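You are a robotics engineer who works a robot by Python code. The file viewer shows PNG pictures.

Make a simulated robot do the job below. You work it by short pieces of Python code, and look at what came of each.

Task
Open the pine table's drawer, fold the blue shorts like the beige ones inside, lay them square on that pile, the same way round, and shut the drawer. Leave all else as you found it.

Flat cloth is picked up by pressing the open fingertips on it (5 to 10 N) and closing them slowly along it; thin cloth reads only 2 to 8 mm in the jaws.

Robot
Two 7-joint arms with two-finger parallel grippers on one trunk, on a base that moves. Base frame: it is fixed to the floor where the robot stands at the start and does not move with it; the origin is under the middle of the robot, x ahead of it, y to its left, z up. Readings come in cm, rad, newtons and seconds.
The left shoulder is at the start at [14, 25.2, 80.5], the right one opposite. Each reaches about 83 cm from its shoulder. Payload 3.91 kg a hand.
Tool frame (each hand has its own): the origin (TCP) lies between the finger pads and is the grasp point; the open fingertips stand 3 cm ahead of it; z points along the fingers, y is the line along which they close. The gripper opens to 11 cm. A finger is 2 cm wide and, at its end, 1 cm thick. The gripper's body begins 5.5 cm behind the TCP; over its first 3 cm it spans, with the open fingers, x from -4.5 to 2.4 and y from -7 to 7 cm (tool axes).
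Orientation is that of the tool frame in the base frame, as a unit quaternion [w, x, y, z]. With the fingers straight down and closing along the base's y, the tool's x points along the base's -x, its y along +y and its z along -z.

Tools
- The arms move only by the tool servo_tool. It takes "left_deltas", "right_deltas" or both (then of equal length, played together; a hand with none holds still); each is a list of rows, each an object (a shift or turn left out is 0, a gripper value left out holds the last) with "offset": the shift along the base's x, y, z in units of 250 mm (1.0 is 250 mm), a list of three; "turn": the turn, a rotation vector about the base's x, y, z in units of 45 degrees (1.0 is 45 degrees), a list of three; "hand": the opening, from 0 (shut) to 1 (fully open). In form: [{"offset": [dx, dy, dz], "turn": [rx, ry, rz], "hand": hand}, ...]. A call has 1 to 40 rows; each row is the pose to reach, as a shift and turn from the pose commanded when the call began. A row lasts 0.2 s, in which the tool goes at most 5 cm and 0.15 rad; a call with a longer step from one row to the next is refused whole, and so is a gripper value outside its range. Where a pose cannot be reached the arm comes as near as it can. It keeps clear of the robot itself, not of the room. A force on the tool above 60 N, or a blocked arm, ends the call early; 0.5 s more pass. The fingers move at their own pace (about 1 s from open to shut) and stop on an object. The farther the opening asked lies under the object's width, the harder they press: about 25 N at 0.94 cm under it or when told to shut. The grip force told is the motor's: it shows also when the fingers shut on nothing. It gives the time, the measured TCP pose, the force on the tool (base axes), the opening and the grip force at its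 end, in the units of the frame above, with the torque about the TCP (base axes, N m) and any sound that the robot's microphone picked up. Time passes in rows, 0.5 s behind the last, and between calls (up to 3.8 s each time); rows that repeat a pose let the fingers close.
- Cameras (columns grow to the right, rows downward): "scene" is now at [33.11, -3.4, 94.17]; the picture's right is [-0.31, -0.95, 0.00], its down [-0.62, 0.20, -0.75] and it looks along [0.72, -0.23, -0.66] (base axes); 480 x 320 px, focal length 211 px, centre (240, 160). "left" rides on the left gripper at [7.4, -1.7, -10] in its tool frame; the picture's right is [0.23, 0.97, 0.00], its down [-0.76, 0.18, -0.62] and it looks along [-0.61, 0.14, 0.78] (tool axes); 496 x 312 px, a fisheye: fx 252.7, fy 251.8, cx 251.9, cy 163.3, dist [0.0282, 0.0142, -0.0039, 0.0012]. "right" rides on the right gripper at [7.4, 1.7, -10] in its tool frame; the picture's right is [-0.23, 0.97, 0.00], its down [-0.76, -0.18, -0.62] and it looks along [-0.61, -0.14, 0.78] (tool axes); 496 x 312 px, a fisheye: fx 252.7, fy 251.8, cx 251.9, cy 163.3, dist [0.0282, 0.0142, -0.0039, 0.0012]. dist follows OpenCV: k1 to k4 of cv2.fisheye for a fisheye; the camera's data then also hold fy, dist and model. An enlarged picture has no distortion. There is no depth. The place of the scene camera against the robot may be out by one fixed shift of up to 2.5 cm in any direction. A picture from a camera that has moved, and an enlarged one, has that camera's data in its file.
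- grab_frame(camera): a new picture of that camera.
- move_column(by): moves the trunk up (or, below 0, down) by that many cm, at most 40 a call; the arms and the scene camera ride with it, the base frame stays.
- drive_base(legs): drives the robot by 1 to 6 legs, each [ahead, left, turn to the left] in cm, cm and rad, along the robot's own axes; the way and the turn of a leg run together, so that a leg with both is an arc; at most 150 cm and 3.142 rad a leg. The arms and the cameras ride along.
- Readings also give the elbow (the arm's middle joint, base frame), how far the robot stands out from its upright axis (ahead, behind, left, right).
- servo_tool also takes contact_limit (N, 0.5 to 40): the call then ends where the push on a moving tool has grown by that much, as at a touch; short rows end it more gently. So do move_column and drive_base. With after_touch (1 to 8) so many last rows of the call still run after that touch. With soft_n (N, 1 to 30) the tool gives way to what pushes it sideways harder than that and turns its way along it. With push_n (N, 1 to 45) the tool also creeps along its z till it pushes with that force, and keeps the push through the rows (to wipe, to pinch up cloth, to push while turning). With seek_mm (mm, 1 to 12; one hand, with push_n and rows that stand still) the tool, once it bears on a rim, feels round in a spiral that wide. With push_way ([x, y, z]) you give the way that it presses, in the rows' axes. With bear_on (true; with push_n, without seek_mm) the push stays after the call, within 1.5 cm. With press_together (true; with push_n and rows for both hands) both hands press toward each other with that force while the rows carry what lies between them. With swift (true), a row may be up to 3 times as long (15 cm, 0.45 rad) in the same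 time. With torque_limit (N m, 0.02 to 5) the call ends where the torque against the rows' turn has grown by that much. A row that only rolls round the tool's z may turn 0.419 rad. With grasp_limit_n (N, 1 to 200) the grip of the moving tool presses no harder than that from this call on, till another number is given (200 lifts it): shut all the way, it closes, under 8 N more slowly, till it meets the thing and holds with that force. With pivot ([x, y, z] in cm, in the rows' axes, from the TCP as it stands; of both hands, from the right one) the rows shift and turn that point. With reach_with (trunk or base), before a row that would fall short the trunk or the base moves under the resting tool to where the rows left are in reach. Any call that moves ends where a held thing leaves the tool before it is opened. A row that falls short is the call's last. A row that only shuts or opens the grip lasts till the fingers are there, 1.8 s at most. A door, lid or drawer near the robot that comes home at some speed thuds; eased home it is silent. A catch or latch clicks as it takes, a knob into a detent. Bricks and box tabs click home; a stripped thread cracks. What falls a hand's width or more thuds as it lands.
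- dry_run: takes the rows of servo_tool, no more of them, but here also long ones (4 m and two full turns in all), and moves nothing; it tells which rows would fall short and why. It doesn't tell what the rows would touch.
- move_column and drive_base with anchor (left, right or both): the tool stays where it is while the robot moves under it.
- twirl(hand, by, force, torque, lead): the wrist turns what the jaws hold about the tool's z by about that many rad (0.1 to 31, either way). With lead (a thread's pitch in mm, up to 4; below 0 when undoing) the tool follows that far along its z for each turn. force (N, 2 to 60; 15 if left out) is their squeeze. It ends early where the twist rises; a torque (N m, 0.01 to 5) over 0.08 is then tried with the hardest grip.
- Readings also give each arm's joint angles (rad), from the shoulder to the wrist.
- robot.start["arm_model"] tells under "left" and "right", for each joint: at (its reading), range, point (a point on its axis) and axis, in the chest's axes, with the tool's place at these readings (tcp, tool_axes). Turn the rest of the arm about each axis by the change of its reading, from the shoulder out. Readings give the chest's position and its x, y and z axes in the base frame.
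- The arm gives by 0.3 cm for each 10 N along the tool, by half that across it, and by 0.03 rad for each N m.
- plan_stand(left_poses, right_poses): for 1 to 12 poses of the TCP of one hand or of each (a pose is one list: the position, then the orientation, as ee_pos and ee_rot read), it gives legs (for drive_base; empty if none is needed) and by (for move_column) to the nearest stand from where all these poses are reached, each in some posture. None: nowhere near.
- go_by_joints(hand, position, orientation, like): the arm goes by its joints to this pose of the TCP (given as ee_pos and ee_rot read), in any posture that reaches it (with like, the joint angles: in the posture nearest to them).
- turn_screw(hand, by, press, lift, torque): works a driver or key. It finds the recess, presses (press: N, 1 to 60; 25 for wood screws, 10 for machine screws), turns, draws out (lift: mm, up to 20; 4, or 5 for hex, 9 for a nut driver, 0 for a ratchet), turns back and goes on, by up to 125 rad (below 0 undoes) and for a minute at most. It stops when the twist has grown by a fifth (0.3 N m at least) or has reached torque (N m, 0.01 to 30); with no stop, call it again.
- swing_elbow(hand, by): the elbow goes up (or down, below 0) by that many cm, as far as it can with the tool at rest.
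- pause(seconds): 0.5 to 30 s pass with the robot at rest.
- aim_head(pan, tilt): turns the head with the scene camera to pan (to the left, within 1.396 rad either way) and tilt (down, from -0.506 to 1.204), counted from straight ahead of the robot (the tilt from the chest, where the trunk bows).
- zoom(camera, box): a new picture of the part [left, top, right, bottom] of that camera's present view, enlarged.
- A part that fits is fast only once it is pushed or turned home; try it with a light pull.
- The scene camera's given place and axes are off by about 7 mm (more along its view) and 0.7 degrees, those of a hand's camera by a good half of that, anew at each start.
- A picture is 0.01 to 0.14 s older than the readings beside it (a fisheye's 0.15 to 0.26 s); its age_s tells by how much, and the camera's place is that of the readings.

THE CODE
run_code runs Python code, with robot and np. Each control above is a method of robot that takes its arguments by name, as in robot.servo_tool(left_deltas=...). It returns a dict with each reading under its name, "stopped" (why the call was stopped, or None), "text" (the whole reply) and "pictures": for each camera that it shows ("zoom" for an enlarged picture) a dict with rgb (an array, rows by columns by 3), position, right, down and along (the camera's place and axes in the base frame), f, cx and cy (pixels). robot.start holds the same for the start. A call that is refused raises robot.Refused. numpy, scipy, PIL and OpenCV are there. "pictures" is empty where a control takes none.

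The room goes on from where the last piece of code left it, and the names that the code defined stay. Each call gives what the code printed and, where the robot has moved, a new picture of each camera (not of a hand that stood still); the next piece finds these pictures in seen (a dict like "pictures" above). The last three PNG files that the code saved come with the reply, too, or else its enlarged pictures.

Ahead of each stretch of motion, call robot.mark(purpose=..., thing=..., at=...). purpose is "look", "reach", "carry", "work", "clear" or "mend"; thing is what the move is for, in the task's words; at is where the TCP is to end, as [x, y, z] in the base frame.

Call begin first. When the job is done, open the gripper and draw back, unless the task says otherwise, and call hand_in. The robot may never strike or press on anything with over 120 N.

Request:
begin()

```text
The code runs in /workdir/runs/start0.
time: 0.0
left_ee_pos: [48.56, 11.57, 82.15]
left_ee_rot: [0.002, 0.002, 1.0, -0.003]
left_force: [0.0, 0.0, 0.0]
left_wrist_torque: [0.0, 0.0, 0.0]
left_grip_width: 11.0
left_grip_force: 0.1
left_joint angles: [2.775, 0.562, -1.403, 1.888, -1.121, 1.803, -1.735]
left_elbow: [41.1, 40.39, 92.6]
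right_ee_pos: [48.58, -37.39, 84.22]
right_ee_rot: [0.003, 0.002, 1.0, 0.002]
right_force: [0.0, 0.0, 0.0]
right_wrist_torque: [0.0, 0.0, 0.0]
right_grip_width: 11.0
right_grip_force: 0.0
right_joint angles: [0.569, 2.183, 0.555, 1.862, 2.215, -1.616, 0.557]
right_elbow: [21.22, -51.51, 99.81]
trunk travel left (down, up): [-7.7, 43.7]
robot x, y, heading: [-0.05, -0.08, -0.004]
stands out: [54.0, 32.0, 47.0, 60.0]
chest position: [12.56, -0.02, 81.97]
chest axes: [[0.694, 0.0, -0.72], [0.0, 1.0, 0.0], [0.72, 0.0, 0.694]]
head pan, tilt: [-0.318, 0.717]
at 0 s; pictures: scene, right, left
```

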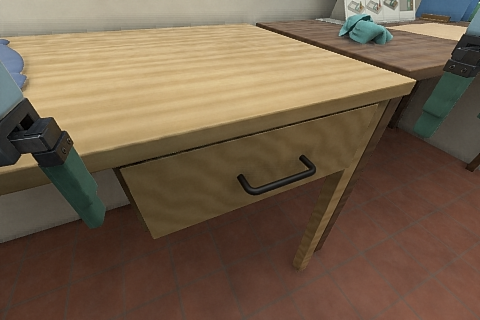

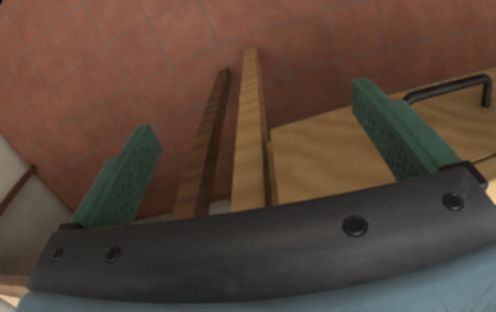

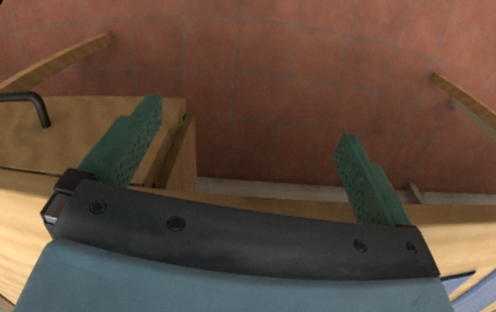

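```python
import json
s=robot.start
for k,v in s.items():
    if k=='pictures':
        for c,p in v.items():
            print(c,{a:(b if a!='rgb' else b.shape) for a,b in p.items()})
    else: print(k,v)
print([m for m in dir(robot) if not m.startswith('_')])
```

```text
stopped None
text time: 0.0
left_ee_pos: [48.56, 11.57, 82.15]
left_ee_rot: [0.002, 0.002, 1.0, -0.003]
left_force: [0.0, 0.0, 0.0]
left_wrist_torque: [0.0, 0.0, 0.0]
left_grip_width: 11.0
left_grip_force: 0.1
left_joint angles: [2.775, 0.562, -1.403, 1.888, -1.121, 1.803, -1.735]
left_elbow: [41.1, 40.39, 92.6]
right_ee_pos: [48.58, -37.39, 84.22]
right_ee_rot: [0.003, 0.002, 1.0, 0.002]
right_force: [0.0, 0.0, 0.0]
right_wrist_torque: [0.0, 0.0, 0.0]
right_grip_width: 11.0
right_grip_force: 0.0
right_joint angles: [0.569, 2.183, 0.555, 1.862, 2.215, -1.616, 0.557]
right_elbow: [21.22, -51.51, 99.81]
trunk travel left (down, up): [-7.7, 43.7]
robot x, y, heading: [-0.05, -0.08, -0.004]
stands out: [54.0, 32.0, 47.0, 60.0]
chest position: [12.56, -0.02, 81.97]
chest axes: [[0.694, 0.0, -0.72], [0.0, 1.0, 0.0], [0.72, 0.0, 0.694]]
head pan, tilt: [-0.318, 0.717]
time 0.0
left_ee_pos [48.56, 11.57, 82.15]
left_ee_rot [0.002, 0.002, 1.0, -0.003]
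left_force [0.0, 0.0, 0.0]
left_wrist_torque [0.0, 0.0, 0.0]
left_grip_width 11.0
left_grip_force 0.1
left_joint angles [2.775, 0.562, -1.403, 1.888, -1.121, 1.803, -1.735]
left_elbow [41.1, 40.39, 92.6]
right_ee_pos [48.58, -37.39, 84.22]
right_ee_rot [0.003, 0.002, 1.0, 0.002]
right_force [0.0, 0.0, 0.0]
right_wrist_torque [0.0, 0.0, 0.0]
right_grip_width 11.0
right_grip_force 0.0
right_joint angles [0.569, 2.183, 0.555, 1.862, 2.215, -1.616, 0.557]
right_elbow [21.22, -51.51, 99.81]
trunk travel left (down, up) [-7.7, 43.7]
robot x, y, heading [-0.05, -0.08, -0.004]
stands out [54.0, 32.0, 47.0, 60.0]
chest position [12.56, -0.02, 81.97]
chest axes [[0.694, 0.0, -0.72], [0.0, 1.0, 0.0], [0.72, 0.0, 0.694]]
head pan, tilt [-0.318, 0.717]
scene {'position': array([33.11, -3.4 , 94.17]), 'right': array([-0.3116, -0.9502,  0.    ]), 'down': array([-0.6244,  0.2048, -0.7538]), 'along': array([ 0.7163, -0.2349, -0.6571]), 'f': 210.6, 'cx': 240.0, 'cy': 160.0, 'age_s': 0.031, 'rgb': (320, 480, 3)}
right {'position': array([ 41.1 , -35.69,  94.12]), 'right': array([0.2285, 0.9736, 0.0043]), 'down': array([ 0.7569, -0.1804,  0.6281]), 'along': array([ 0.6122, -0.1402, -0.7781]), 'f': 252.7, 'cx': 251.9, 'cy': 163.3, 'fy': 251.8, 'dist': array([ 0.0282,  0.0142, -0.0039,  0.0012]), 'model': 'fisheye', 'age_s': 0.201, 'rgb': (312, 496, 3)}
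left {'position': array([41.18,  9.95, 92.04]), 'right': array([-0.2249,  0.9744, -0.0086]), 'down': array([0.7593, 0.1808, 0.6251]), 'along': array([ 0.6106,  0.134 , -0.7805]), 'f': 252.7, 'cx': 251.9, 'cy': 163.3, 'fy': 251.8, 'dist': array([ 0.0282,  0.0142, -0.0039,  0.0012]), 'model': 'fisheye', 'age_s': 0.188, 'rgb': (312, 496, 3)}
arm_model {'left': {'at': [2.77577, 0.562, -1.40412, 1.88862, -1.1198, 1.8024, -1.73486], 'range': [[-1.15192, 2.96706], [-0.40143, 2.56563], [-2.56563, 2.56563], [0.03491, 2.51327], [-2.86234, 2.86234], [-2.00713, 2.00713], [-3.00197, 3.00197]], 'point': [[2.0, 18.2, 0.0], [2.0, 25.2, 0.0], [5.02, 30.52, 7.89], [12.17, 40.43, 27.95], [12.44, 31.74, 33.42], [11.12, 11.7, 39.18], [15.1, 11.67, 35.38]], 'axis': [[0.0, -1.0, 0.0], [-0.9338, 0.0, 0.3577], [-0.3027, -0.5329, -0.7902], [0.9525, -0.1405, -0.2702], [0.0633, 0.9592, -0.2756], [0.6832, 0.1597, 0.7125], [-0.7226, 0.007, 0.6913]], 'slides': [False, False, False, False, False, False, False], 'tcp': [24.85, 11.57, 26.05], 'tool_axes': [[-0.6913, 0.0037, -0.7226], [0.0076, 1.0, -0.0021], [0.7226, -0.007, -0.6913]]}, 'right': {'at': [0.56933, 2.18341, 0.55554, 1.86209, 2.2143, -1.61583, 0.55693], 'range': [[-1.15192, 2.96706], [-0.40143, 2.56563], [-2.56563, 2.56563], [0.03491, 2.51327], [-2.86234, 2.86234], [-2.00713, 2.00713], [-3.00197, 3.00197]], 'point': [[2.0, -18.2, 0.0], [2.0, -25.2, 0.0], [-1.09, -33.37, 4.84], [-6.87, -51.52, 18.58], [-1.92, -48.44, 27.05], [9.61, -37.47, 40.58], [13.59, -37.45, 36.79]], 'axis': [[0.0, -1.0, 0.0], [-0.8423, 0.0, -0.539], [-0.31, -0.8181, 0.4844], [-0.8189, 0.4886, 0.3013], [0.5518, 0.5255, 0.6476], [0.3649, -0.8504, 0.3791], [0.7244, 0.0035, -0.6894]], 'slides': [False, False, False, False, False, False, False], 'tcp': [23.37, -37.4, 27.48],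 'tool_axes': [[-0.6894, 0.0029, -0.7244], [-0.0006, 1.0, 0.0045], [0.7244, 0.0035, -0.6894]]}}
['Refused', 'start']
at 0 s; pictures: none, as the robot has not moved
```

```python
from PIL import Image
import cv2
from scipy.spatial.transform import Rotation as Rot
def save(p,name,scale=1):
    im=Image.fromarray(np.asarray(p['rgb']).astype(np.uint8))
    if scale!=1: im=im.resize((int(im.width*scale),int(im.height*scale)),Image.LANCZOS)
    im.save(name)
def ray(p,u,v):
    x=(u-p['cx'])/p['f']; y=(v-p['cy'])/p.get('fy',p['f'])
    if p.get('model')=='fisheye':
        pt=cv2.fisheye.undistortPoints(np.array([[[x,y]]],float),np.eye(3),np.array(p['dist'],float))[0,0]
        x,y=pt
    d=np.array(p['along'])+x*np.array(p['right'])+y*np.array(p['down'])
    return np.array(p['position'],float),d/np.linalg.norm(d)
def hit(p,u,v,z=None,x=None,y=None):
    o,d=ray(p,u,v)
    if z is not None: t=(z-o[2])/d[2]
    elif x is not None: t=(x-o[0])/d[0]
    else: t=(y-o[1])/d[1]
    return o+t*d
def proj(p,P):
    q=np.array(P,float)-np.array(p['position'])
    X,Y,Z=q@p['right'],q@p['down'],q@p['along']
    if p.get('model')=='fisheye':
        r=np.hypot(X,Y); th=np.arctan2(r,Z); k=p['dist']
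        td=th*(1+k[0]*th**2+k[1]*th**4+k[2]*th**6+k[3]*th**8)
        return np.array([p['cx']+p['f']*td*X/r,p['cy']+p['fy']*td*Y/r])
    return np.array([p['cx']+p['f']*X/Z,p['cy']+p['f']*Y/Z])
def tri(*obs):
    A=np.zeros((3,3));b=np.zeros(3);R=[]
    for p,u,v in obs:
        o,d=ray(p,u,v);M=np.eye(3)-np.outer(d,d);A+=M;b+=M@o;R.append((o,M))
    P=np.linalg.solve(A,b)
    return P,[round(float(np.linalg.norm(M@(P-o))),2) for o,M in R]
np.set_printoptions(precision=2,suppress=True)
P0=s['pictures']
z0=robot.zoom(camera='scene',box=[200,120,360,227])['pictures']['zoom']
save(z0,'z0.png')
print({a:(b if a!='rgb' else b.shape) for a,b in z0.items()})
save(P0['right'],'r0.png',2);save(P0['left'],'l0.png',2)
```

```text
{'position': array([33.11, -3.4 , 94.17]), 'right': array([-0.31, -0.95,  0.  ]), 'down': array([-0.62,  0.2 , -0.75]), 'along': array([ 0.72, -0.23, -0.66]), 'f': 629.7, 'cx': 120.4, 'cy': 119.6, 'age_s': 0.031, 'rgb': (320, 480, 3)}
at 0 s; pictures: z0.png, r0.png, l0.png
```

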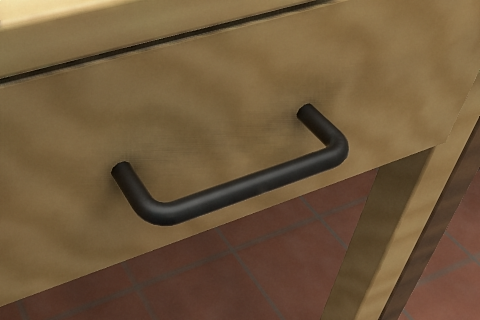

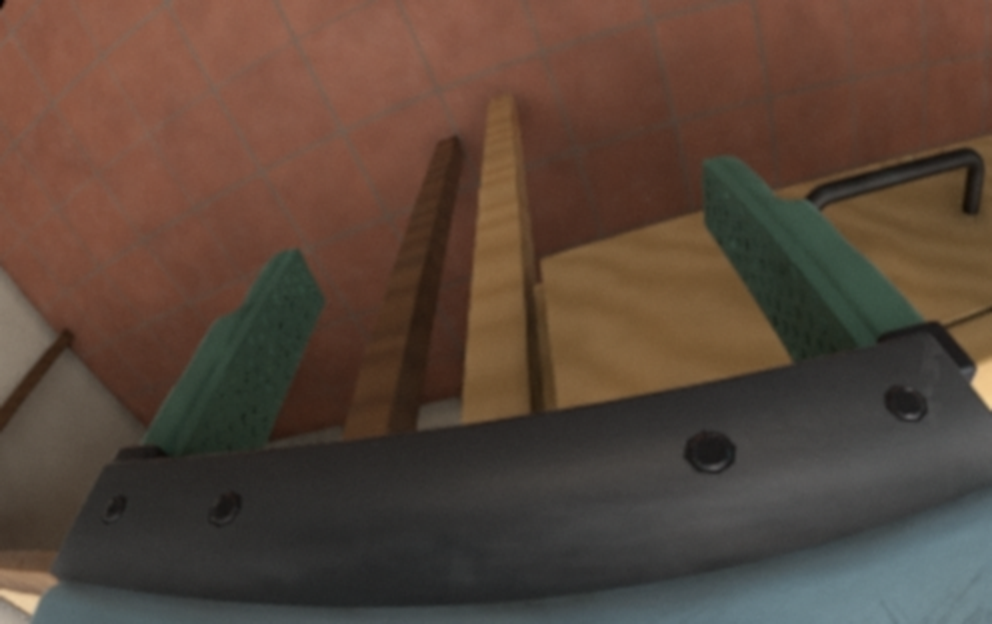

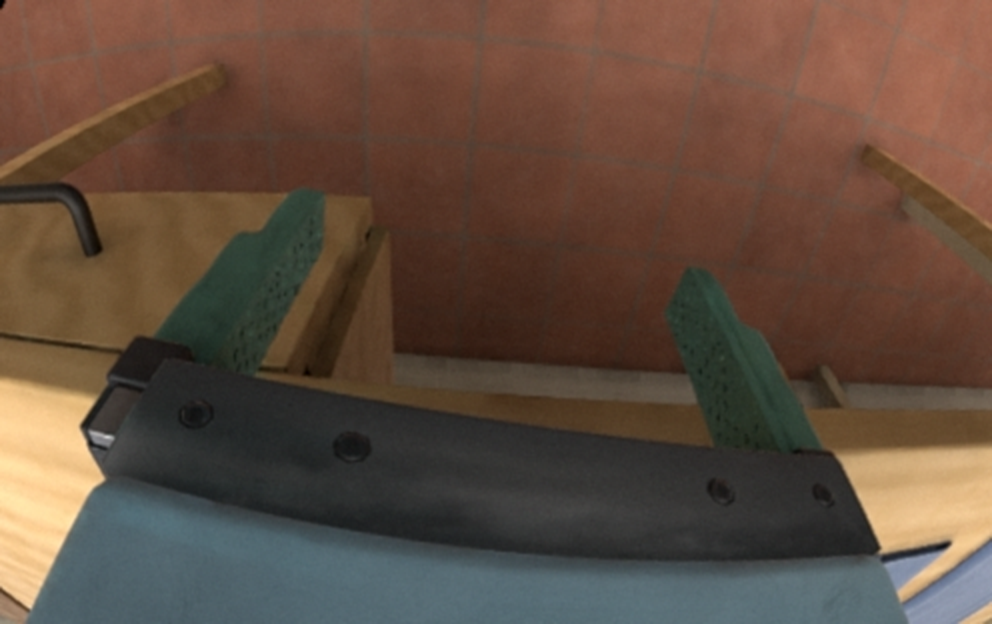

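```python
S,L,R=P0['scene'],P0['left'],P0['right']
print('foot L',tri((z0,120,167),(L,46.5,125),(R,485,105)))
print('foot L',tri((L,46.5,125),(R,485,105)))
print('corner L',tri((z0,158,214),(L,33,97),(R,486,79)))
print('bot left',tri((S,155,238),(L,185,99)))
print('leg foot',tri((S,299,268),(R,251,48),(L,109,36)))
for x in (58,60,62):
    print(x,hit(z0,120,167,x=x),hit(z0,305,110,x=x),hit(S,155,238,x=x),hit(S,119,169,x=x),hit(S,389,100,x=x),hit(R,270,129,x=x))
robot.mark(purpose='look',thing='blue shorts',at=[48.56,11.57,82.15])
r=robot.aim_head(pan=0.6,tilt=0.6)
print(r['text'])
```

```text
foot L (array([ 55.64, -10.04,  72.04]), [1.35, 0.93, 0.48])
foot L (array([56.11, -9.7 , 72.48]), [0.26, 0.26])
corner L (array([ 52.13, -10.9 ,  72.09]), [1.36, 1.04, 0.38])
bot left (array([55.56,  4.32, 61.28]), [0.88, 0.88])
leg foot (array([ 62.66, -40.29,  -0.05]), [1.84, 0.68, 2.33])
58 [ 58.   -11.54  67.63] [ 58.   -23.67  68.84] [58.    5.75 56.02] [58.    5.76 74.42] [ 58.   -39.07  77.83] [ 58.   -37.15  66.3 ]
60 [ 60.   -12.19  65.5 ] [ 60.   -25.29  66.81] [60.    6.48 52.95] [60.    6.5  72.83] [ 60.   -41.94  76.52] [ 60.   -37.32  63.01]
62 [ 62.   -12.85  63.37] [ 62.   -26.92  64.77] [62.    7.22 49.89] [62.    7.24 71.24] [ 62.  -44.8  75.2] [ 62.   -37.49  59.71]
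time: 1.6
left_ee_pos: [48.56, 11.57, 82.15]
left_ee_rot: [0.002, 0.002, 1.0, -0.003]
left_force: [0.1, 0.1, 0.0]
left_wrist_torque: [-0.01, 0.0, 0.0]
left_grip_width: 11.0
left_grip_force: 0.0
left_joint angles: [2.775, 0.562, -1.403, 1.888, -1.121, 1.803, -1.735]
left_elbow: [41.1, 40.39, 92.6]
right_ee_pos: [48.58, -37.39, 84.22]
right_ee_rot: [0.003, 0.002, 1.0, 0.002]
right_force: [0.0, 0.0, 0.0]
right_wrist_torque: [0.0, 0.0, 0.0]
right_grip_width: 11.0
right_grip_force: 0.0
right_joint angles: [0.569, 2.183, 0.555, 1.862, 2.215, -1.616, 0.557]
right_elbow: [21.22, -51.51, 99.81]
trunk travel left (down, up): [-7.7, 43.7]
robot x, y, heading: [-0.05, -0.08, -0.004]
stands out: [54.0, 32.0, 47.0, 60.0]
chest position: [12.56, -0.02, 81.97]
chest axes: [[0.694, 0.0, -0.72], [0.0, 1.0, 0.0], [0.72, 0.0, 0.694]]
head pan, tilt: [0.599, 0.602]
at 2 s; pictures: scene
```

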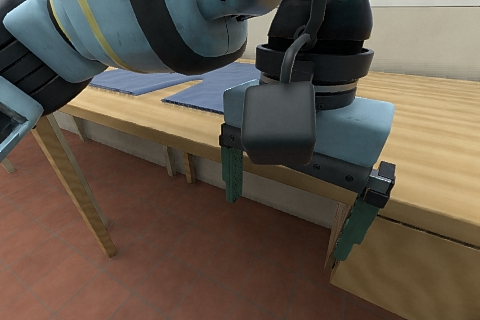

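```python
S1=seen['scene']
robot.mark(purpose='look',thing='blue shorts',at=[48.56,11.57,82.15])
r=robot.move_column(by=32,anchor='both')
print(r['text'])
```

```text
time: 6.9
left_ee_pos: [48.53, 11.52, 82.04]
left_ee_rot: [0.003, 0.001, 1.0, -0.002]
left_force: [0.0, -0.1, -0.1]
left_wrist_torque: [0.01, -0.01, 0.01]
left_grip_width: 11.0
left_grip_force: 0.1
left_joint angles: [1.998, 0.499, -1.869, 1.749, -1.677, 1.257, -1.869]
left_elbow: [37.0, 38.59, 110.69]
right_ee_pos: [48.56, -37.37, 84.19]
right_ee_rot: [0.003, 0.003, 1.0, 0.002]
right_force: [0.1, 0.1, 0.0]
right_wrist_torque: [-0.02, 0.02, -0.01]
right_grip_width: 11.0
right_grip_force: 0.1
right_joint angles: [-0.529, 2.325, 0.415, 1.789, 1.88, -0.817, 0.628]
right_elbow: [28.0, -48.59, 123.4]
trunk travel left (down, up): [-39.7, 11.7]
robot x, y, heading: [-0.05, -0.08, -0.004]
stands out: [54.0, 29.0, 46.0, 57.0]
chest position: [4.73, -0.0, 113.96]
chest axes: [[0.8883, 0.0, -0.4594], [0.0, 1.0, 0.0], [0.4594, 0.0, 0.8883]]
head pan, tilt: [0.599, 0.602]
at 7 s; pictures: scene
```

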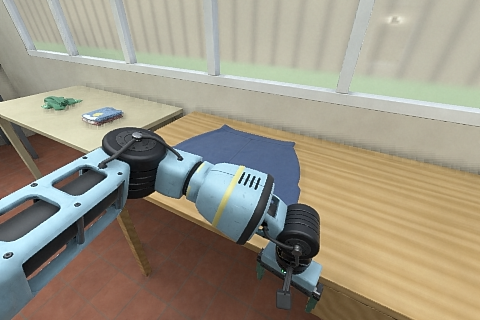

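```python
S2=seen['scene']
print({a:b for a,b in S2.items() if a!='rgb'})
z2=robot.zoom(camera='scene',box=[150,100,330,220])['pictures']['zoom']
save(z2,'z2.png',2)
robot.mark(purpose='look',thing='drawer handle',at=[48.56,-37.37,84.19])
r=robot.aim_head(pan=-0.3,tilt=0.6)
S3=robot.grab_frame(camera='scene')['pictures']['scene']
print({a:b for a,b in S3.items() if a!='rgb'})
save(S3,'s3.png',2)
print(proj(S3,[52.5,-16,72]))
```

```text
{'position': array([ 21.22,   6.52, 130.28]), 'right': array([ 0.56, -0.83,  0.  ]), 'down': array([-0.47, -0.32, -0.82]), 'along': array([ 0.68,  0.46, -0.57]), 'f': 210.6, 'cx': 240.0, 'cy': 160.0, 'age_s': 0.038}
{'position': array([ 22.72,  -3.4 , 130.28]), 'right': array([-0.29, -0.96,  0.  ]), 'down': array([-0.54,  0.17, -0.82]), 'along': array([ 0.79, -0.24, -0.57]), 'f': 210.6, 'cx': 240.0, 'cy': 160.0, 'age_s': 0.038}
[251.64 265.56]
at 9 s; pictures: scene, z2.png, s3.png
```

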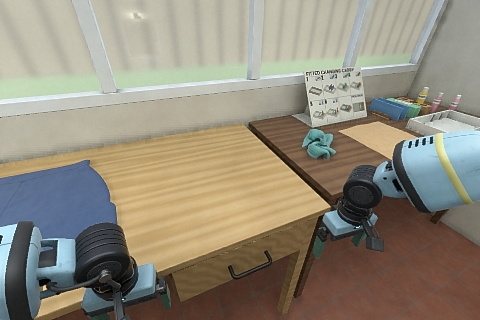

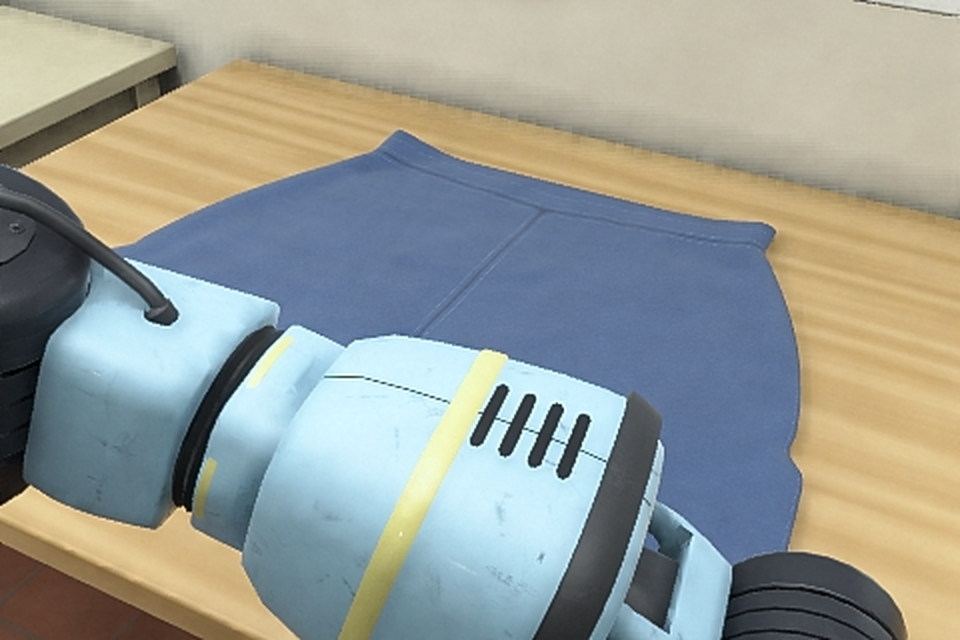

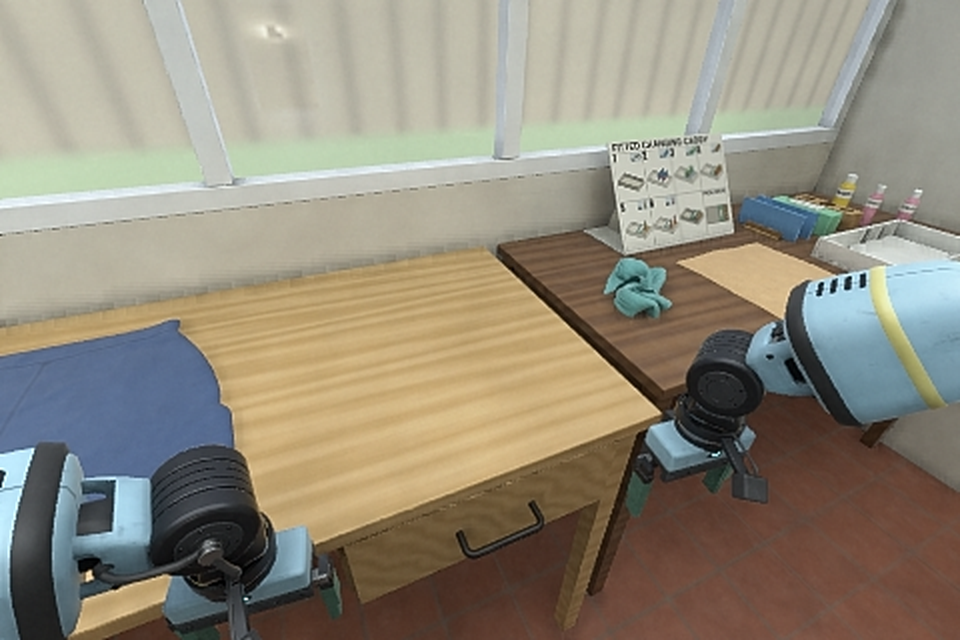

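```python
z3=robot.zoom(camera='scene',box=[200,230,296,294])['pictures']['zoom']
save(z3,'z3.png',2)
print('tbl corner',tri((S,416,81),(S3,331,207.5)))
print('tbl far corner',tri((S,245,24),(S3,243,123)))
print('bot left',tri((S,155,238),(S3,181,301.5)))
print('waist right',tri((z2,775/2,230/2),(S3,89,160)))
z4=robot.zoom(camera='scene',box=[0,140,150,240])['pictures']['zoom']
save(z4,'z4.png',2)
```

```text
tbl corner (array([ 58.65, -44.48,  80.26]), [0.08, 0.08])
tbl far corner (array([129.  , -37.45,  79.43]), [0.43, 0.43])
bot left (array([53.77,  4.61, 62.14]), [0.4, 0.4])
waist right (array([101.08,  31.56,  85.04]), [0.72, 0.72])
at 9 s; pictures: z3.png, z4.png
```

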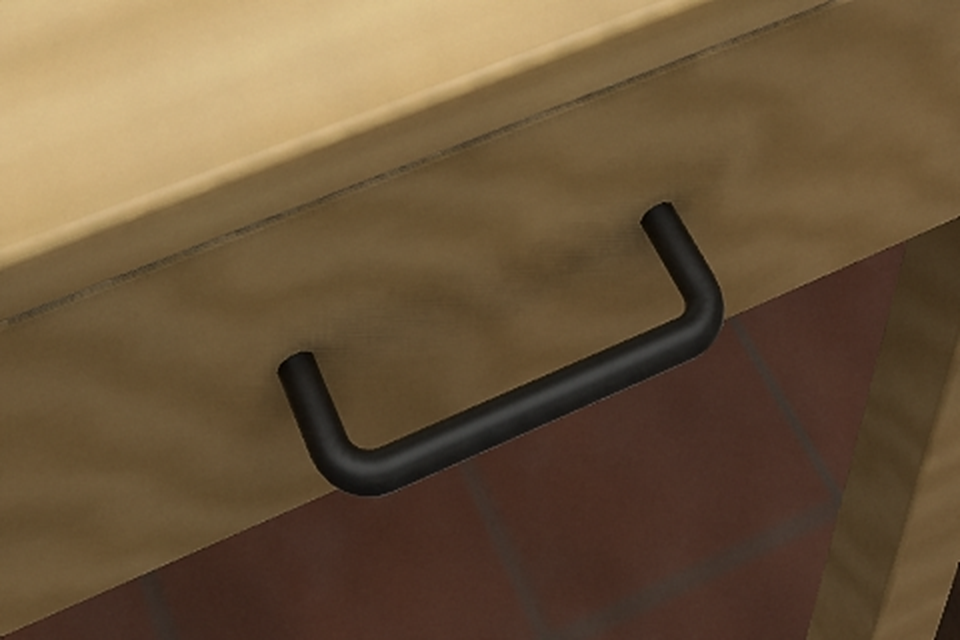

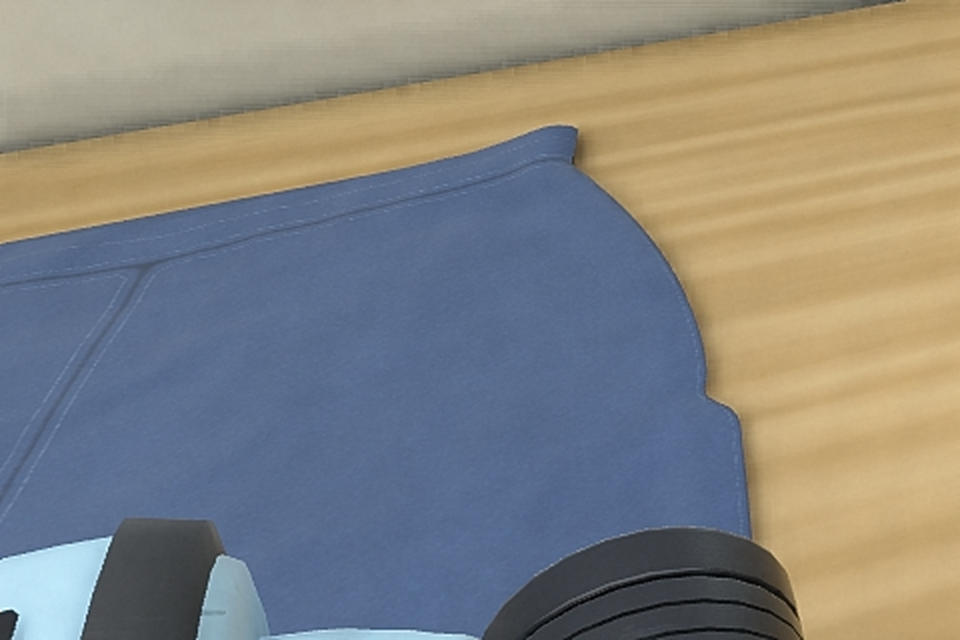

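```python
fl=tri((z0,121,168),(z3,296/2,364/2)); fr=tri((z0,305,110),(z3,657/2,214/2))
cl=tri((z0,160,214),(z3,362/2,473/2)); cr=tri((z0,338,151),(z3,703/2,325/2))
print(fl,fr,cl,cr,sep='\n')
for z in (79,80,81):
    a=hit(S3,331,207.5,z=z);b=hit(S3,160,272,z=z);c=hit(S3,243,123,z=z)
    print(z,a,b,c,np.degrees(np.arctan2(*(b-a)[:2])),np.degrees(np.arctan2((c-a)[1],(c-a)[0])))
    a=hit(S,416,81,z=z);b=hit(S,0,177,z=z);print('   ',a,b,np.degrees(np.arctan2(*(b-a)[:2])))
print(hit(z2,240/2,58/2,z=80),hit(z2,775/2,230/2,z=81),hit(z2,400/2,130/2,z=81),hit(S1,132,96,z=80),hit(S1,162,101,z=80),hit(S1,222,113,z=80))
# hand camera checks
for nm,P in (('fl',fl[0]),('cl',cl[0]),('cr',cr[0])):
    print(nm,proj(L,P)*2,proj(R,P)*2)
save(S1,'s1.png',2)
```

```text
(array([ 54.15, -10.16,  71.75]), [0.16, 0.16])
(array([ 55.77, -21.78,  71.17]), [0.05, 0.05])
(array([ 50.76, -11.03,  71.71]), [0.09, 0.09])
(array([ 52.14, -21.63,  71.27]), [0.01, 0.01])
79 [ 59.46 -45.53  79.  ] [53.95  7.28 79.  ] [129.69 -38.12  79.  ] -5.954095950249351 6.023796219947352
    [ 61.08 -48.21  79.  ] [54.68 14.87 79.  ] -5.787788416447771
80 [ 58.75 -44.71  80.  ] [53.35  7.07 80.  ] [127.6  -37.44  80.  ] -5.954095950249343 6.023796219947342
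    [ 59.23 -45.26  80.  ] [53.26 13.66 80.  ] -5.787788416447784
81 [ 58.03 -43.89  81.  ] [52.74  6.86 81.  ] [125.52 -36.77  81.  ] -5.954095950249348 6.023796219947346
    [ 57.39 -42.31  81.  ] [51.84 12.46 81.  ] -5.787788416447774
[111.34 102.87  80.  ] [106.66  33.49  81.  ] [104.42  73.29  81.  ] [58.48 54.86 80.  ] [60.14 46.25 80.  ] [62.14 31.09 80.  ]
fl [ 88.16 206.6 ] [965.37 181.03]
cl [ 65.82 147.01] [965.66 129.01]
cr [-40.16 156.58] [812.02 163.97]
at 9 s; pictures: s1.png
```

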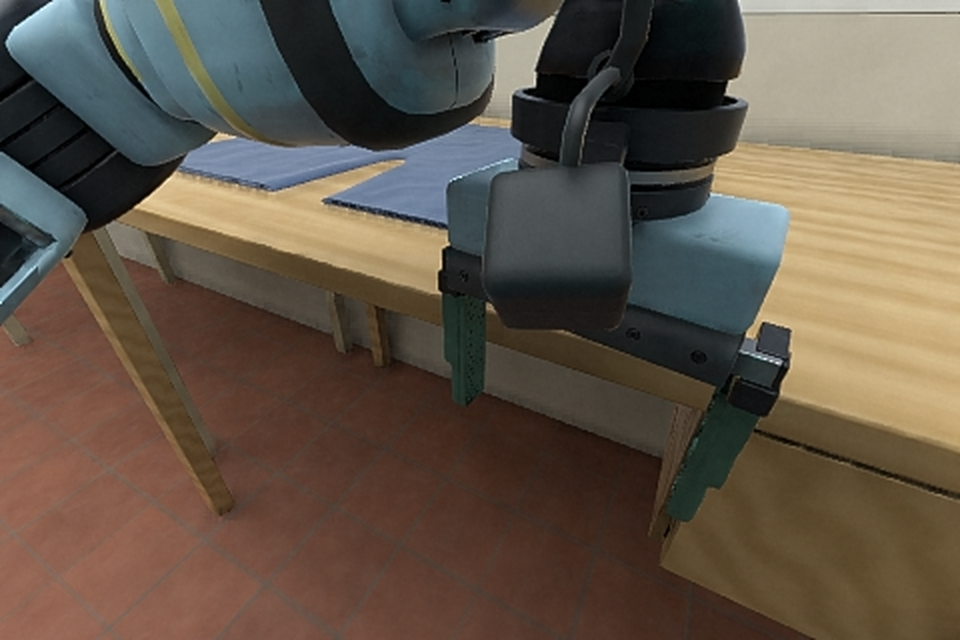

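```python
def Rq(q): return Rot.from_quat([q[1],q[2],q[3],q[0]])
def qR(R_):
    q=R_.as_quat(); return [float(q[3]),float(q[0]),float(q[1]),float(q[2])]
def tips(pos,q,w=11):
    M=Rq(q).as_matrix()
    return [np.array(pos)+M@np.array([0,sg*(w/2+0.5),3]) for sg in (1,-1)]
tl=tips(s['left_ee_pos'],s['left_ee_rot']); tr=tips(s['right_ee_pos'],s['right_ee_rot'])
print(tl,tr)
print([proj(S1,t)*2 for t in tl]); print([proj(S,t) for t in tl+tr]); print([proj(S3,t)*2 for t in tl+tr])
print([proj(L,t)*2 for t in tl],[proj(R,t)*2 for t in tr])
save(S,'s0.png',3)
z5=robot.zoom(camera='scene',box=[300,205,390,265])['pictures']['zoom']
save(z5,'z5.png',2); print([proj(z5,t)*2 for t in tr])
```

```text
[array([48.6 , 17.55, 79.11]), array([48.55,  5.55, 79.19])] [array([ 48.62, -31.38,  81.24]), array([ 48.57, -43.38,  81.2 ])]
[array([481.41, 358.66]), array([691.62, 450.14])]
[array([-84.26, 238.27]), array([ 90.83, 199.08]), array([415.  , 114.37]), array([480.93, 101.43])]
[array([217.11, 621.21]), array([335.59, 584.96]), array([626.61, 486.71]), array([702.88, 464.3 ])]
[array([685.22, 293.4 ]), array([305.4 , 216.91])] [array([702.25, 219.59]), array([323.67, 293.57])]
[array([141.77, 408.98]), array([548.46, 289.46])]
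at 9 s; pictures: s0.png, z5.png
```

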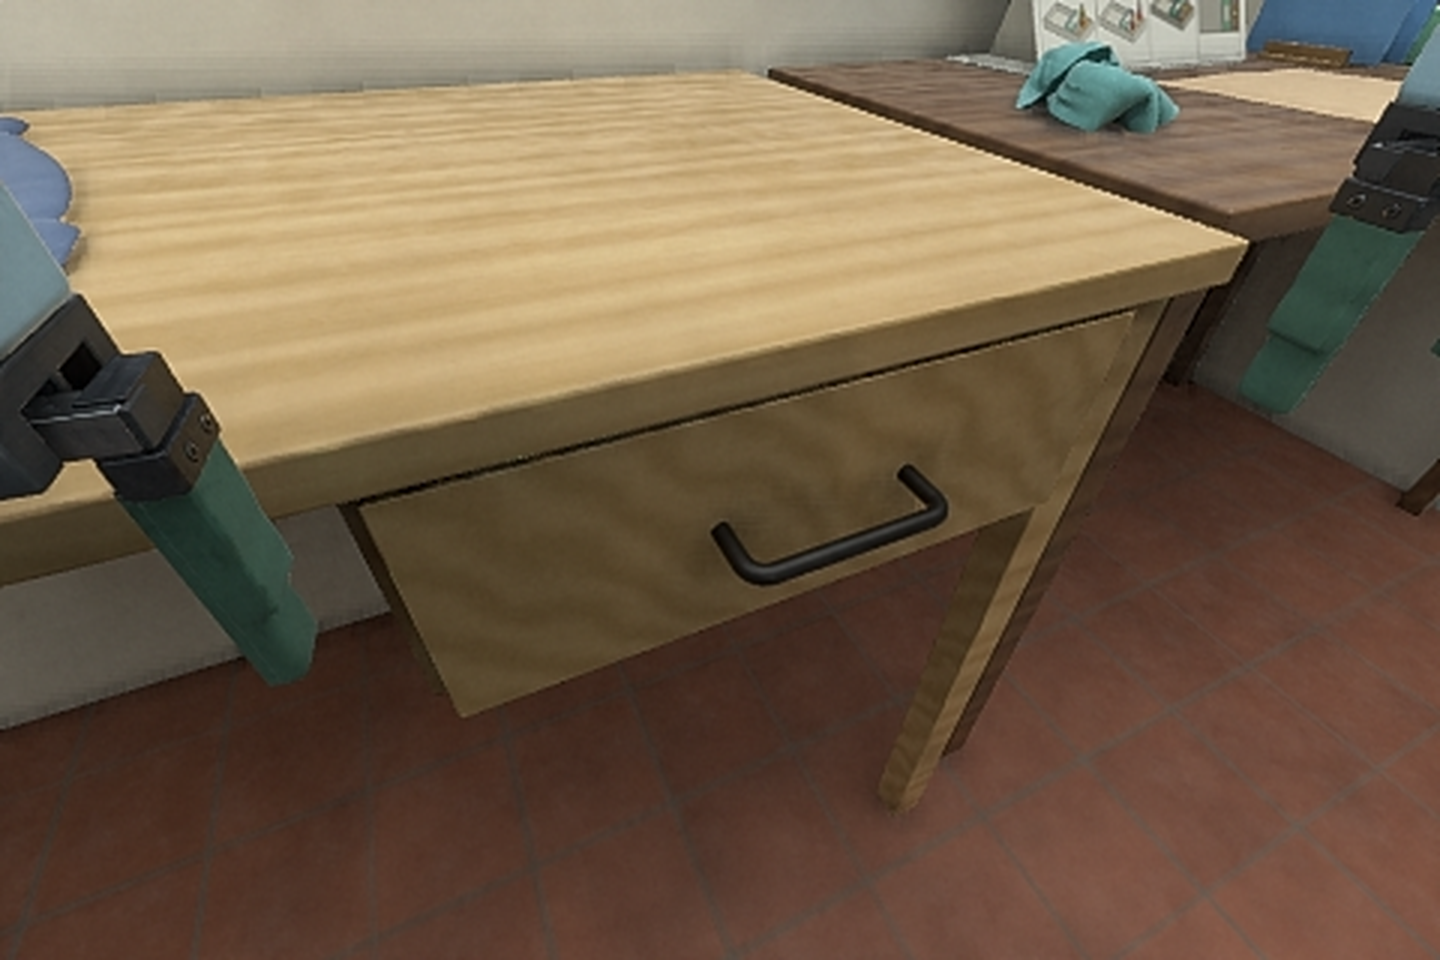

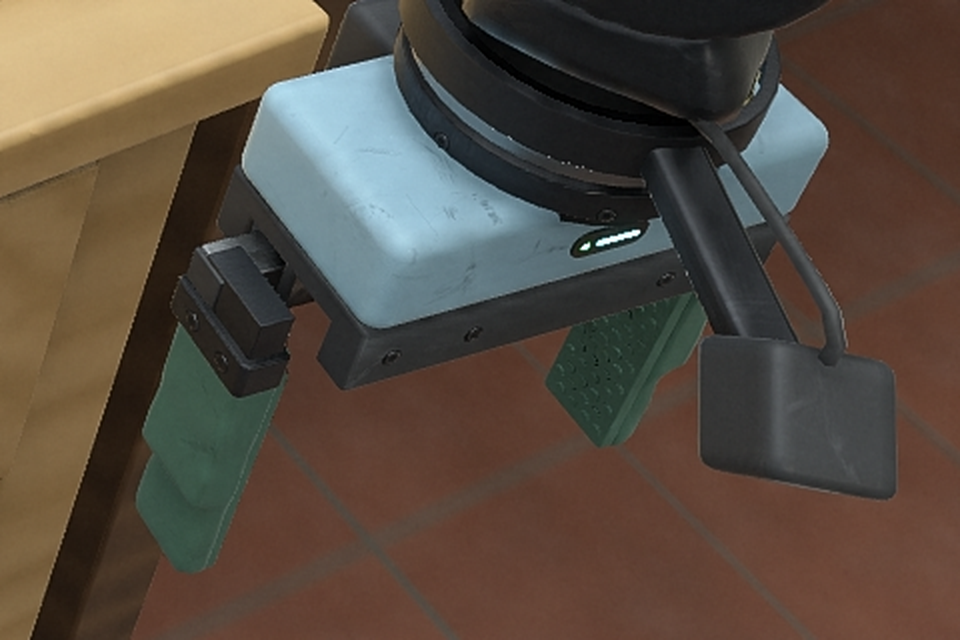

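```python
from scipy.optimize import least_squares
obs=[(S,tl[1],97,222),(S,tr[0],423,133),(S1,tl[0],467/2,397/2),(S1,tl[1],683/2,512/2),(z5,tr[0],178/2,530/2),(z5,tr[1],590/2,408/2)]
def adj(p,d,rv=None):
    q=dict(p);q['position']=np.array(p['position'])+d
    if rv is not None:
        A=np.array([p['right'],p['down'],p['along']]).T
        A2=A@Rot.from_rotvec(rv).as_matrix()
        q['right'],q['down'],q['along']=A2.T
    return q
def res(x):
    o=[]
    for p,P,u,v in obs:
        oo,d=ray(adj(p,x[:3]),u,v); e=(P-oo)-((P-oo)@d)*d; o+=list(e)
    return np.array(o)
sol=least_squares(res,[0,0,0]);print(sol.x,res(sol.x).reshape(-1,3))
for nm,P in (('fl',fl[0]),('cl',cl[0]),('cr',cr[0])):
    P=P+sol.x;print(nm,P,proj(L,P)*2,proj(R,P)*2)
```

```text
[1.96 0.21 1.69] [[-0.37 -0.01 -0.32]
 [-0.08  0.   -0.08]
 [-0.12  0.   -0.1 ]
 [ 0.13  0.33  0.08]
 [ 0.17 -0.17  0.17]
 [ 0.27 -0.15  0.24]]
fl [56.11 -9.95 73.44] [ 80.09 253.9 ] [978.15 222.21]
cl [ 52.72 -10.82  73.4 ] [ 54.8  195.49] [981.23 171.94]
cr [ 54.1  -21.42  72.96] [-49.43 197.73] [828.02 210.57]
at 9 s; pictures: none, as the robot has not moved
```

```python
from scipy.spatial.transform import Slerp
from scipy.interpolate import PchipInterpolator
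OFF=np.array([1.95,0.3,1.3])
def sc(p): return adj(p,OFF)
TH=np.radians(6.0)
EX=np.array([np.cos(TH),np.sin(TH),0]);EY=np.array([-np.sin(TH),np.cos(TH),0]);EZ=np.array([0,0,1.])
last=dict(r)
def upd(r):
    global last
    last={**last,**r}; return r
def pose(h): return np.array(last[h+'_ee_pos'],float),Rq(last[h+'_ee_rot'])
def frame(z,x):
    z=np.array(z,float);z/=np.linalg.norm(z);x=np.array(x,float);x-=(x@z)*z;x/=np.linalg.norm(x)
    return Rot.from_matrix(np.array([x,np.cross(z,x),z]).T)
def brief(r):
    upd(r)
    print('t',r.get('time'),'stopped',r.get('stopped'))
    for h in ('left','right'):
        print(' ',h,r.get(h+'_ee_pos'),r.get(h+'_ee_rot'),'F',r.get(h+'_force'),'T',r.get(h+'_wrist_torque'),'w',r.get(h+'_grip_width'),'gf',r.get(h+'_grip_force'),'el',r.get(h+'_elbow'))
    known=('time','left_','right_','trunk travel','stands out','chest ','head pan')
    for l in r['text'].split('\n'):
        if not l.startswith(known): print('  ',l)
def curve(h,wps,start=None):
    # wps: list of (pos or None, rot or None, hand or None); returns function of u in [0,len(wps)]
    p0,R0=start or pose(h)
    P=[p0];RR=[R0];H=[last[h+'_grip_width']/11.]
    for w in wps:
        P.append(P[-1] if w[0] is None else np.array(w[0],float));RR.append(RR[-1] if w[1] is None else w[1]);H.append(H[-1] if len(w)<3 or w[2] is None else w[2])
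    return np.array(P),RR,np.array(H),any(len(w)>2 and w[2] is not None for w in wps)
def mkrows(left=None,right=None,v=4.0,w=0.13,n=None,hold=0,ease=True,start={}):
    cs={h:curve(h,x,start.get(h)) for h,x in (('left',left),('right',right)) if x}
    m=max(len(c[0]) for c in cs.values())-1
    assert all(len(c[0])-1==m for c in cs.values())
    dur=[max(max(np.linalg.norm(c[0][i+1]-c[0][i])/v,(c[1][i+1]*c[1][i].inv()).magnitude()/w,0.3) for c in cs.values()) for i in range(m)]
    T=np.r_[0,np.cumsum(dur)]
    N=n or int(np.ceil(T[-1]+(1.5 if ease else 0)))
    while True:
        k=np.arange(0,N+1)
        if ease and N>=3:
            vel=np.minimum(np.minimum((k[1:]-0.5)/2.0,(N-k[1:]+0.5)/2.0),1.0); u=np.r_[0,np.cumsum(vel)];u=u/u[-1]*T[-1]
        else: u=k/N*T[-1]
        u=np.clip(u,0,T[-1])
        out={};ok=True
        for h,(P,RR,H,hh) in cs.items():
            pp=PchipInterpolator(T,P)(u) if m>1 else P[0]+np.outer(u/T[-1],P[1]-P[0])
            rr=Slerp(T,Rot.concatenate(RR))(u);hs=np.interp(u,T,H)
            if np.linalg.norm(np.diff(pp,axis=0),axis=1).max()>4.9 or (rr[1:]*rr[:-1].inv()).magnitude().max()>0.147: ok=False
            rows=[]
            for i in range(1,N+1):
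                row={'offset':[float(a) for a in (pp[i]-P[0])/25],'turn':[float(a) for a in (rr[i]*RR[0].inv()).as_rotvec()/(np.pi/4)]}
                if hh: row['hand']=float(np.clip(hs[i],0,1))
                rows.append(row)
            rows+=[dict(rows[-1]) for _ in range(hold)]
            out[h+'_deltas']=rows
        if ok: return out
        N+=1
def go(left=None,right=None,v=4.0,w=0.13,n=None,hold=0,ease=True,start={},**kw):
    rows=mkrows(left,right,v,w,n,hold,ease,start)
    r=robot.servo_tool(**rows,**kw);brief(r);return r
def dry(left=None,right=None,**kw):
    rows=mkrows(left,right,**kw);r=robot.dry_run(**rows)
    print(len(list(rows.values())[0]),'rows:',r['text'][:900]);return r
HB=np.array([53.3,-16.0,72.7])
robot.mark(purpose='reach',thing='drawer handle',at=[float(a) for a in HB])
r=robot.drive_base(legs=[[-15,3,0.108]]);brief(r)
tilt=np.radians(22)
zt=EX*np.cos(tilt)-EZ*np.sin(tilt)
for sg in (1,-1):
    Rh=frame(zt,sg*EY)
    dry(right=[(HB-9*zt,Rh,0.45),(HB-1.2*zt,None,None),(HB-1.2*zt-36*EX,None,None)])
```

```text
t 10.3 stopped None
  left [32.19, 18.73, 82.15] [0.004, -0.052, 0.999, -0.002] F [-0.3, -0.1, -0.1] T [0.01, -0.03, 0.0] w 11.0 gf 0.0 el [17.9, 44.51, 110.69]
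  right [37.3, -29.91, 84.26] [0.003, -0.051, 0.999, 0.002] F [0.2, -0.1, 0.2] T [0.02, 0.04, 0.0] w 11.0 gf 0.1 el [18.11, -43.29, 123.41]
   robot x, y, heading: [-14.86, 1.87, 0.102]
Traceback (most recent call last):
  File "code10", line 70, in <module>
    dry(right=[(HB-9*zt,Rh,0.45),(HB-1.2*zt,None,None),(HB-1.2*zt-36*EX,None,None)])
    ~~~^^^^^^^^^^^^^^^^^^^^^^^^^^^^^^^^^^^^^^^^^^^^^^^^^^^^^^^^^^^^^^^^^^^^^^^^^^^^^
  File "code10", line 61, in dry
    rows=mkrows(left,right,**kw);r=robot.dry_run(**rows)
                                   ~~~~~~~~~~~~~^^^^^^^^
Refused: the rows must be a list of 1 to 40 entries
at 10 s; pictures: scene, right, left
```

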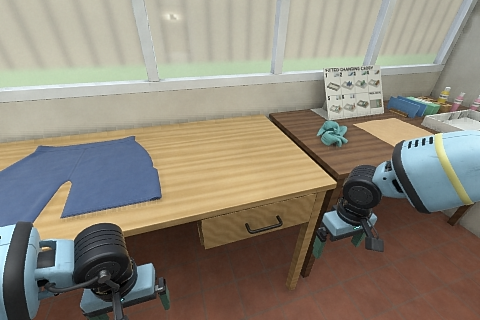

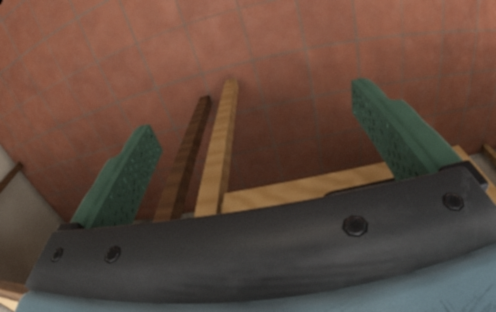

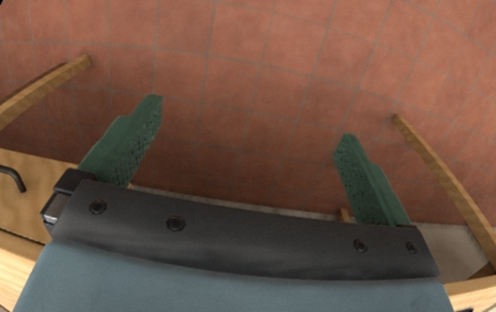

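```python
S4=sc(seen['scene'])
def dryw(**k):
    rows={}
    for h,wps in k.items():
        p0,R0=pose(h);rr=[];p,R_=p0,R0
        for w in wps:
            if w[0] is not None:p=np.array(w[0],float)
            if w[1] is not None:R_=w[1]
            rr.append({'offset':[float(a) for a in (p-p0)/25],'turn':[float(a) for a in (R_*R0.inv()).as_rotvec()/(np.pi/4)]})
        rows[h+'_deltas']=rr
    r=robot.dry_run(**rows);print(r['text'][:1200]);return r
for sg in (1,-1):
    Rh=frame(zt,sg*EY)
    rr=dryw(right=[(HB-9*zt,Rh,0.45),(HB-1.2*zt,None,None),(HB-1.2*zt-18*EX,None,None),(HB-1.2*zt-36*EX,None,None)])
print(rr.keys())
z6=sc(robot.zoom(camera='scene',box=[0,120,180,240])['pictures']['zoom']);save(z6,'z6.png',2)
z7=sc(robot.zoom(camera='scene',box=[220,195,310,255])['pictures']['zoom']);save(z7,'z7.png',2)
print(proj(z7,HB)*2)
```

```text
right hand would fall short: row 1, 2, 3, 4 (row 1: joint 1, 7 at its end (1 is at the shoulder); short by 5.3 cm and 0.576 rad; another posture of the arm reaches the last pose; with reach_with the robot looks for a place from which the rows are in reach)
right hand would fall short: row 2, 3, 4 (row 2: joint 1, 2 at its end (1 is at the shoulder); short by 7.7 cm and 0.0 rad; another posture of the arm reaches the last pose; with reach_with the robot looks for a place from which the rows are in reach)
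dict_keys(['stopped', 'text', 'right hand would fall short', 'pictures'])
[491.94 341.84]
at 10 s; pictures: scene, z6.png, z7.png
```

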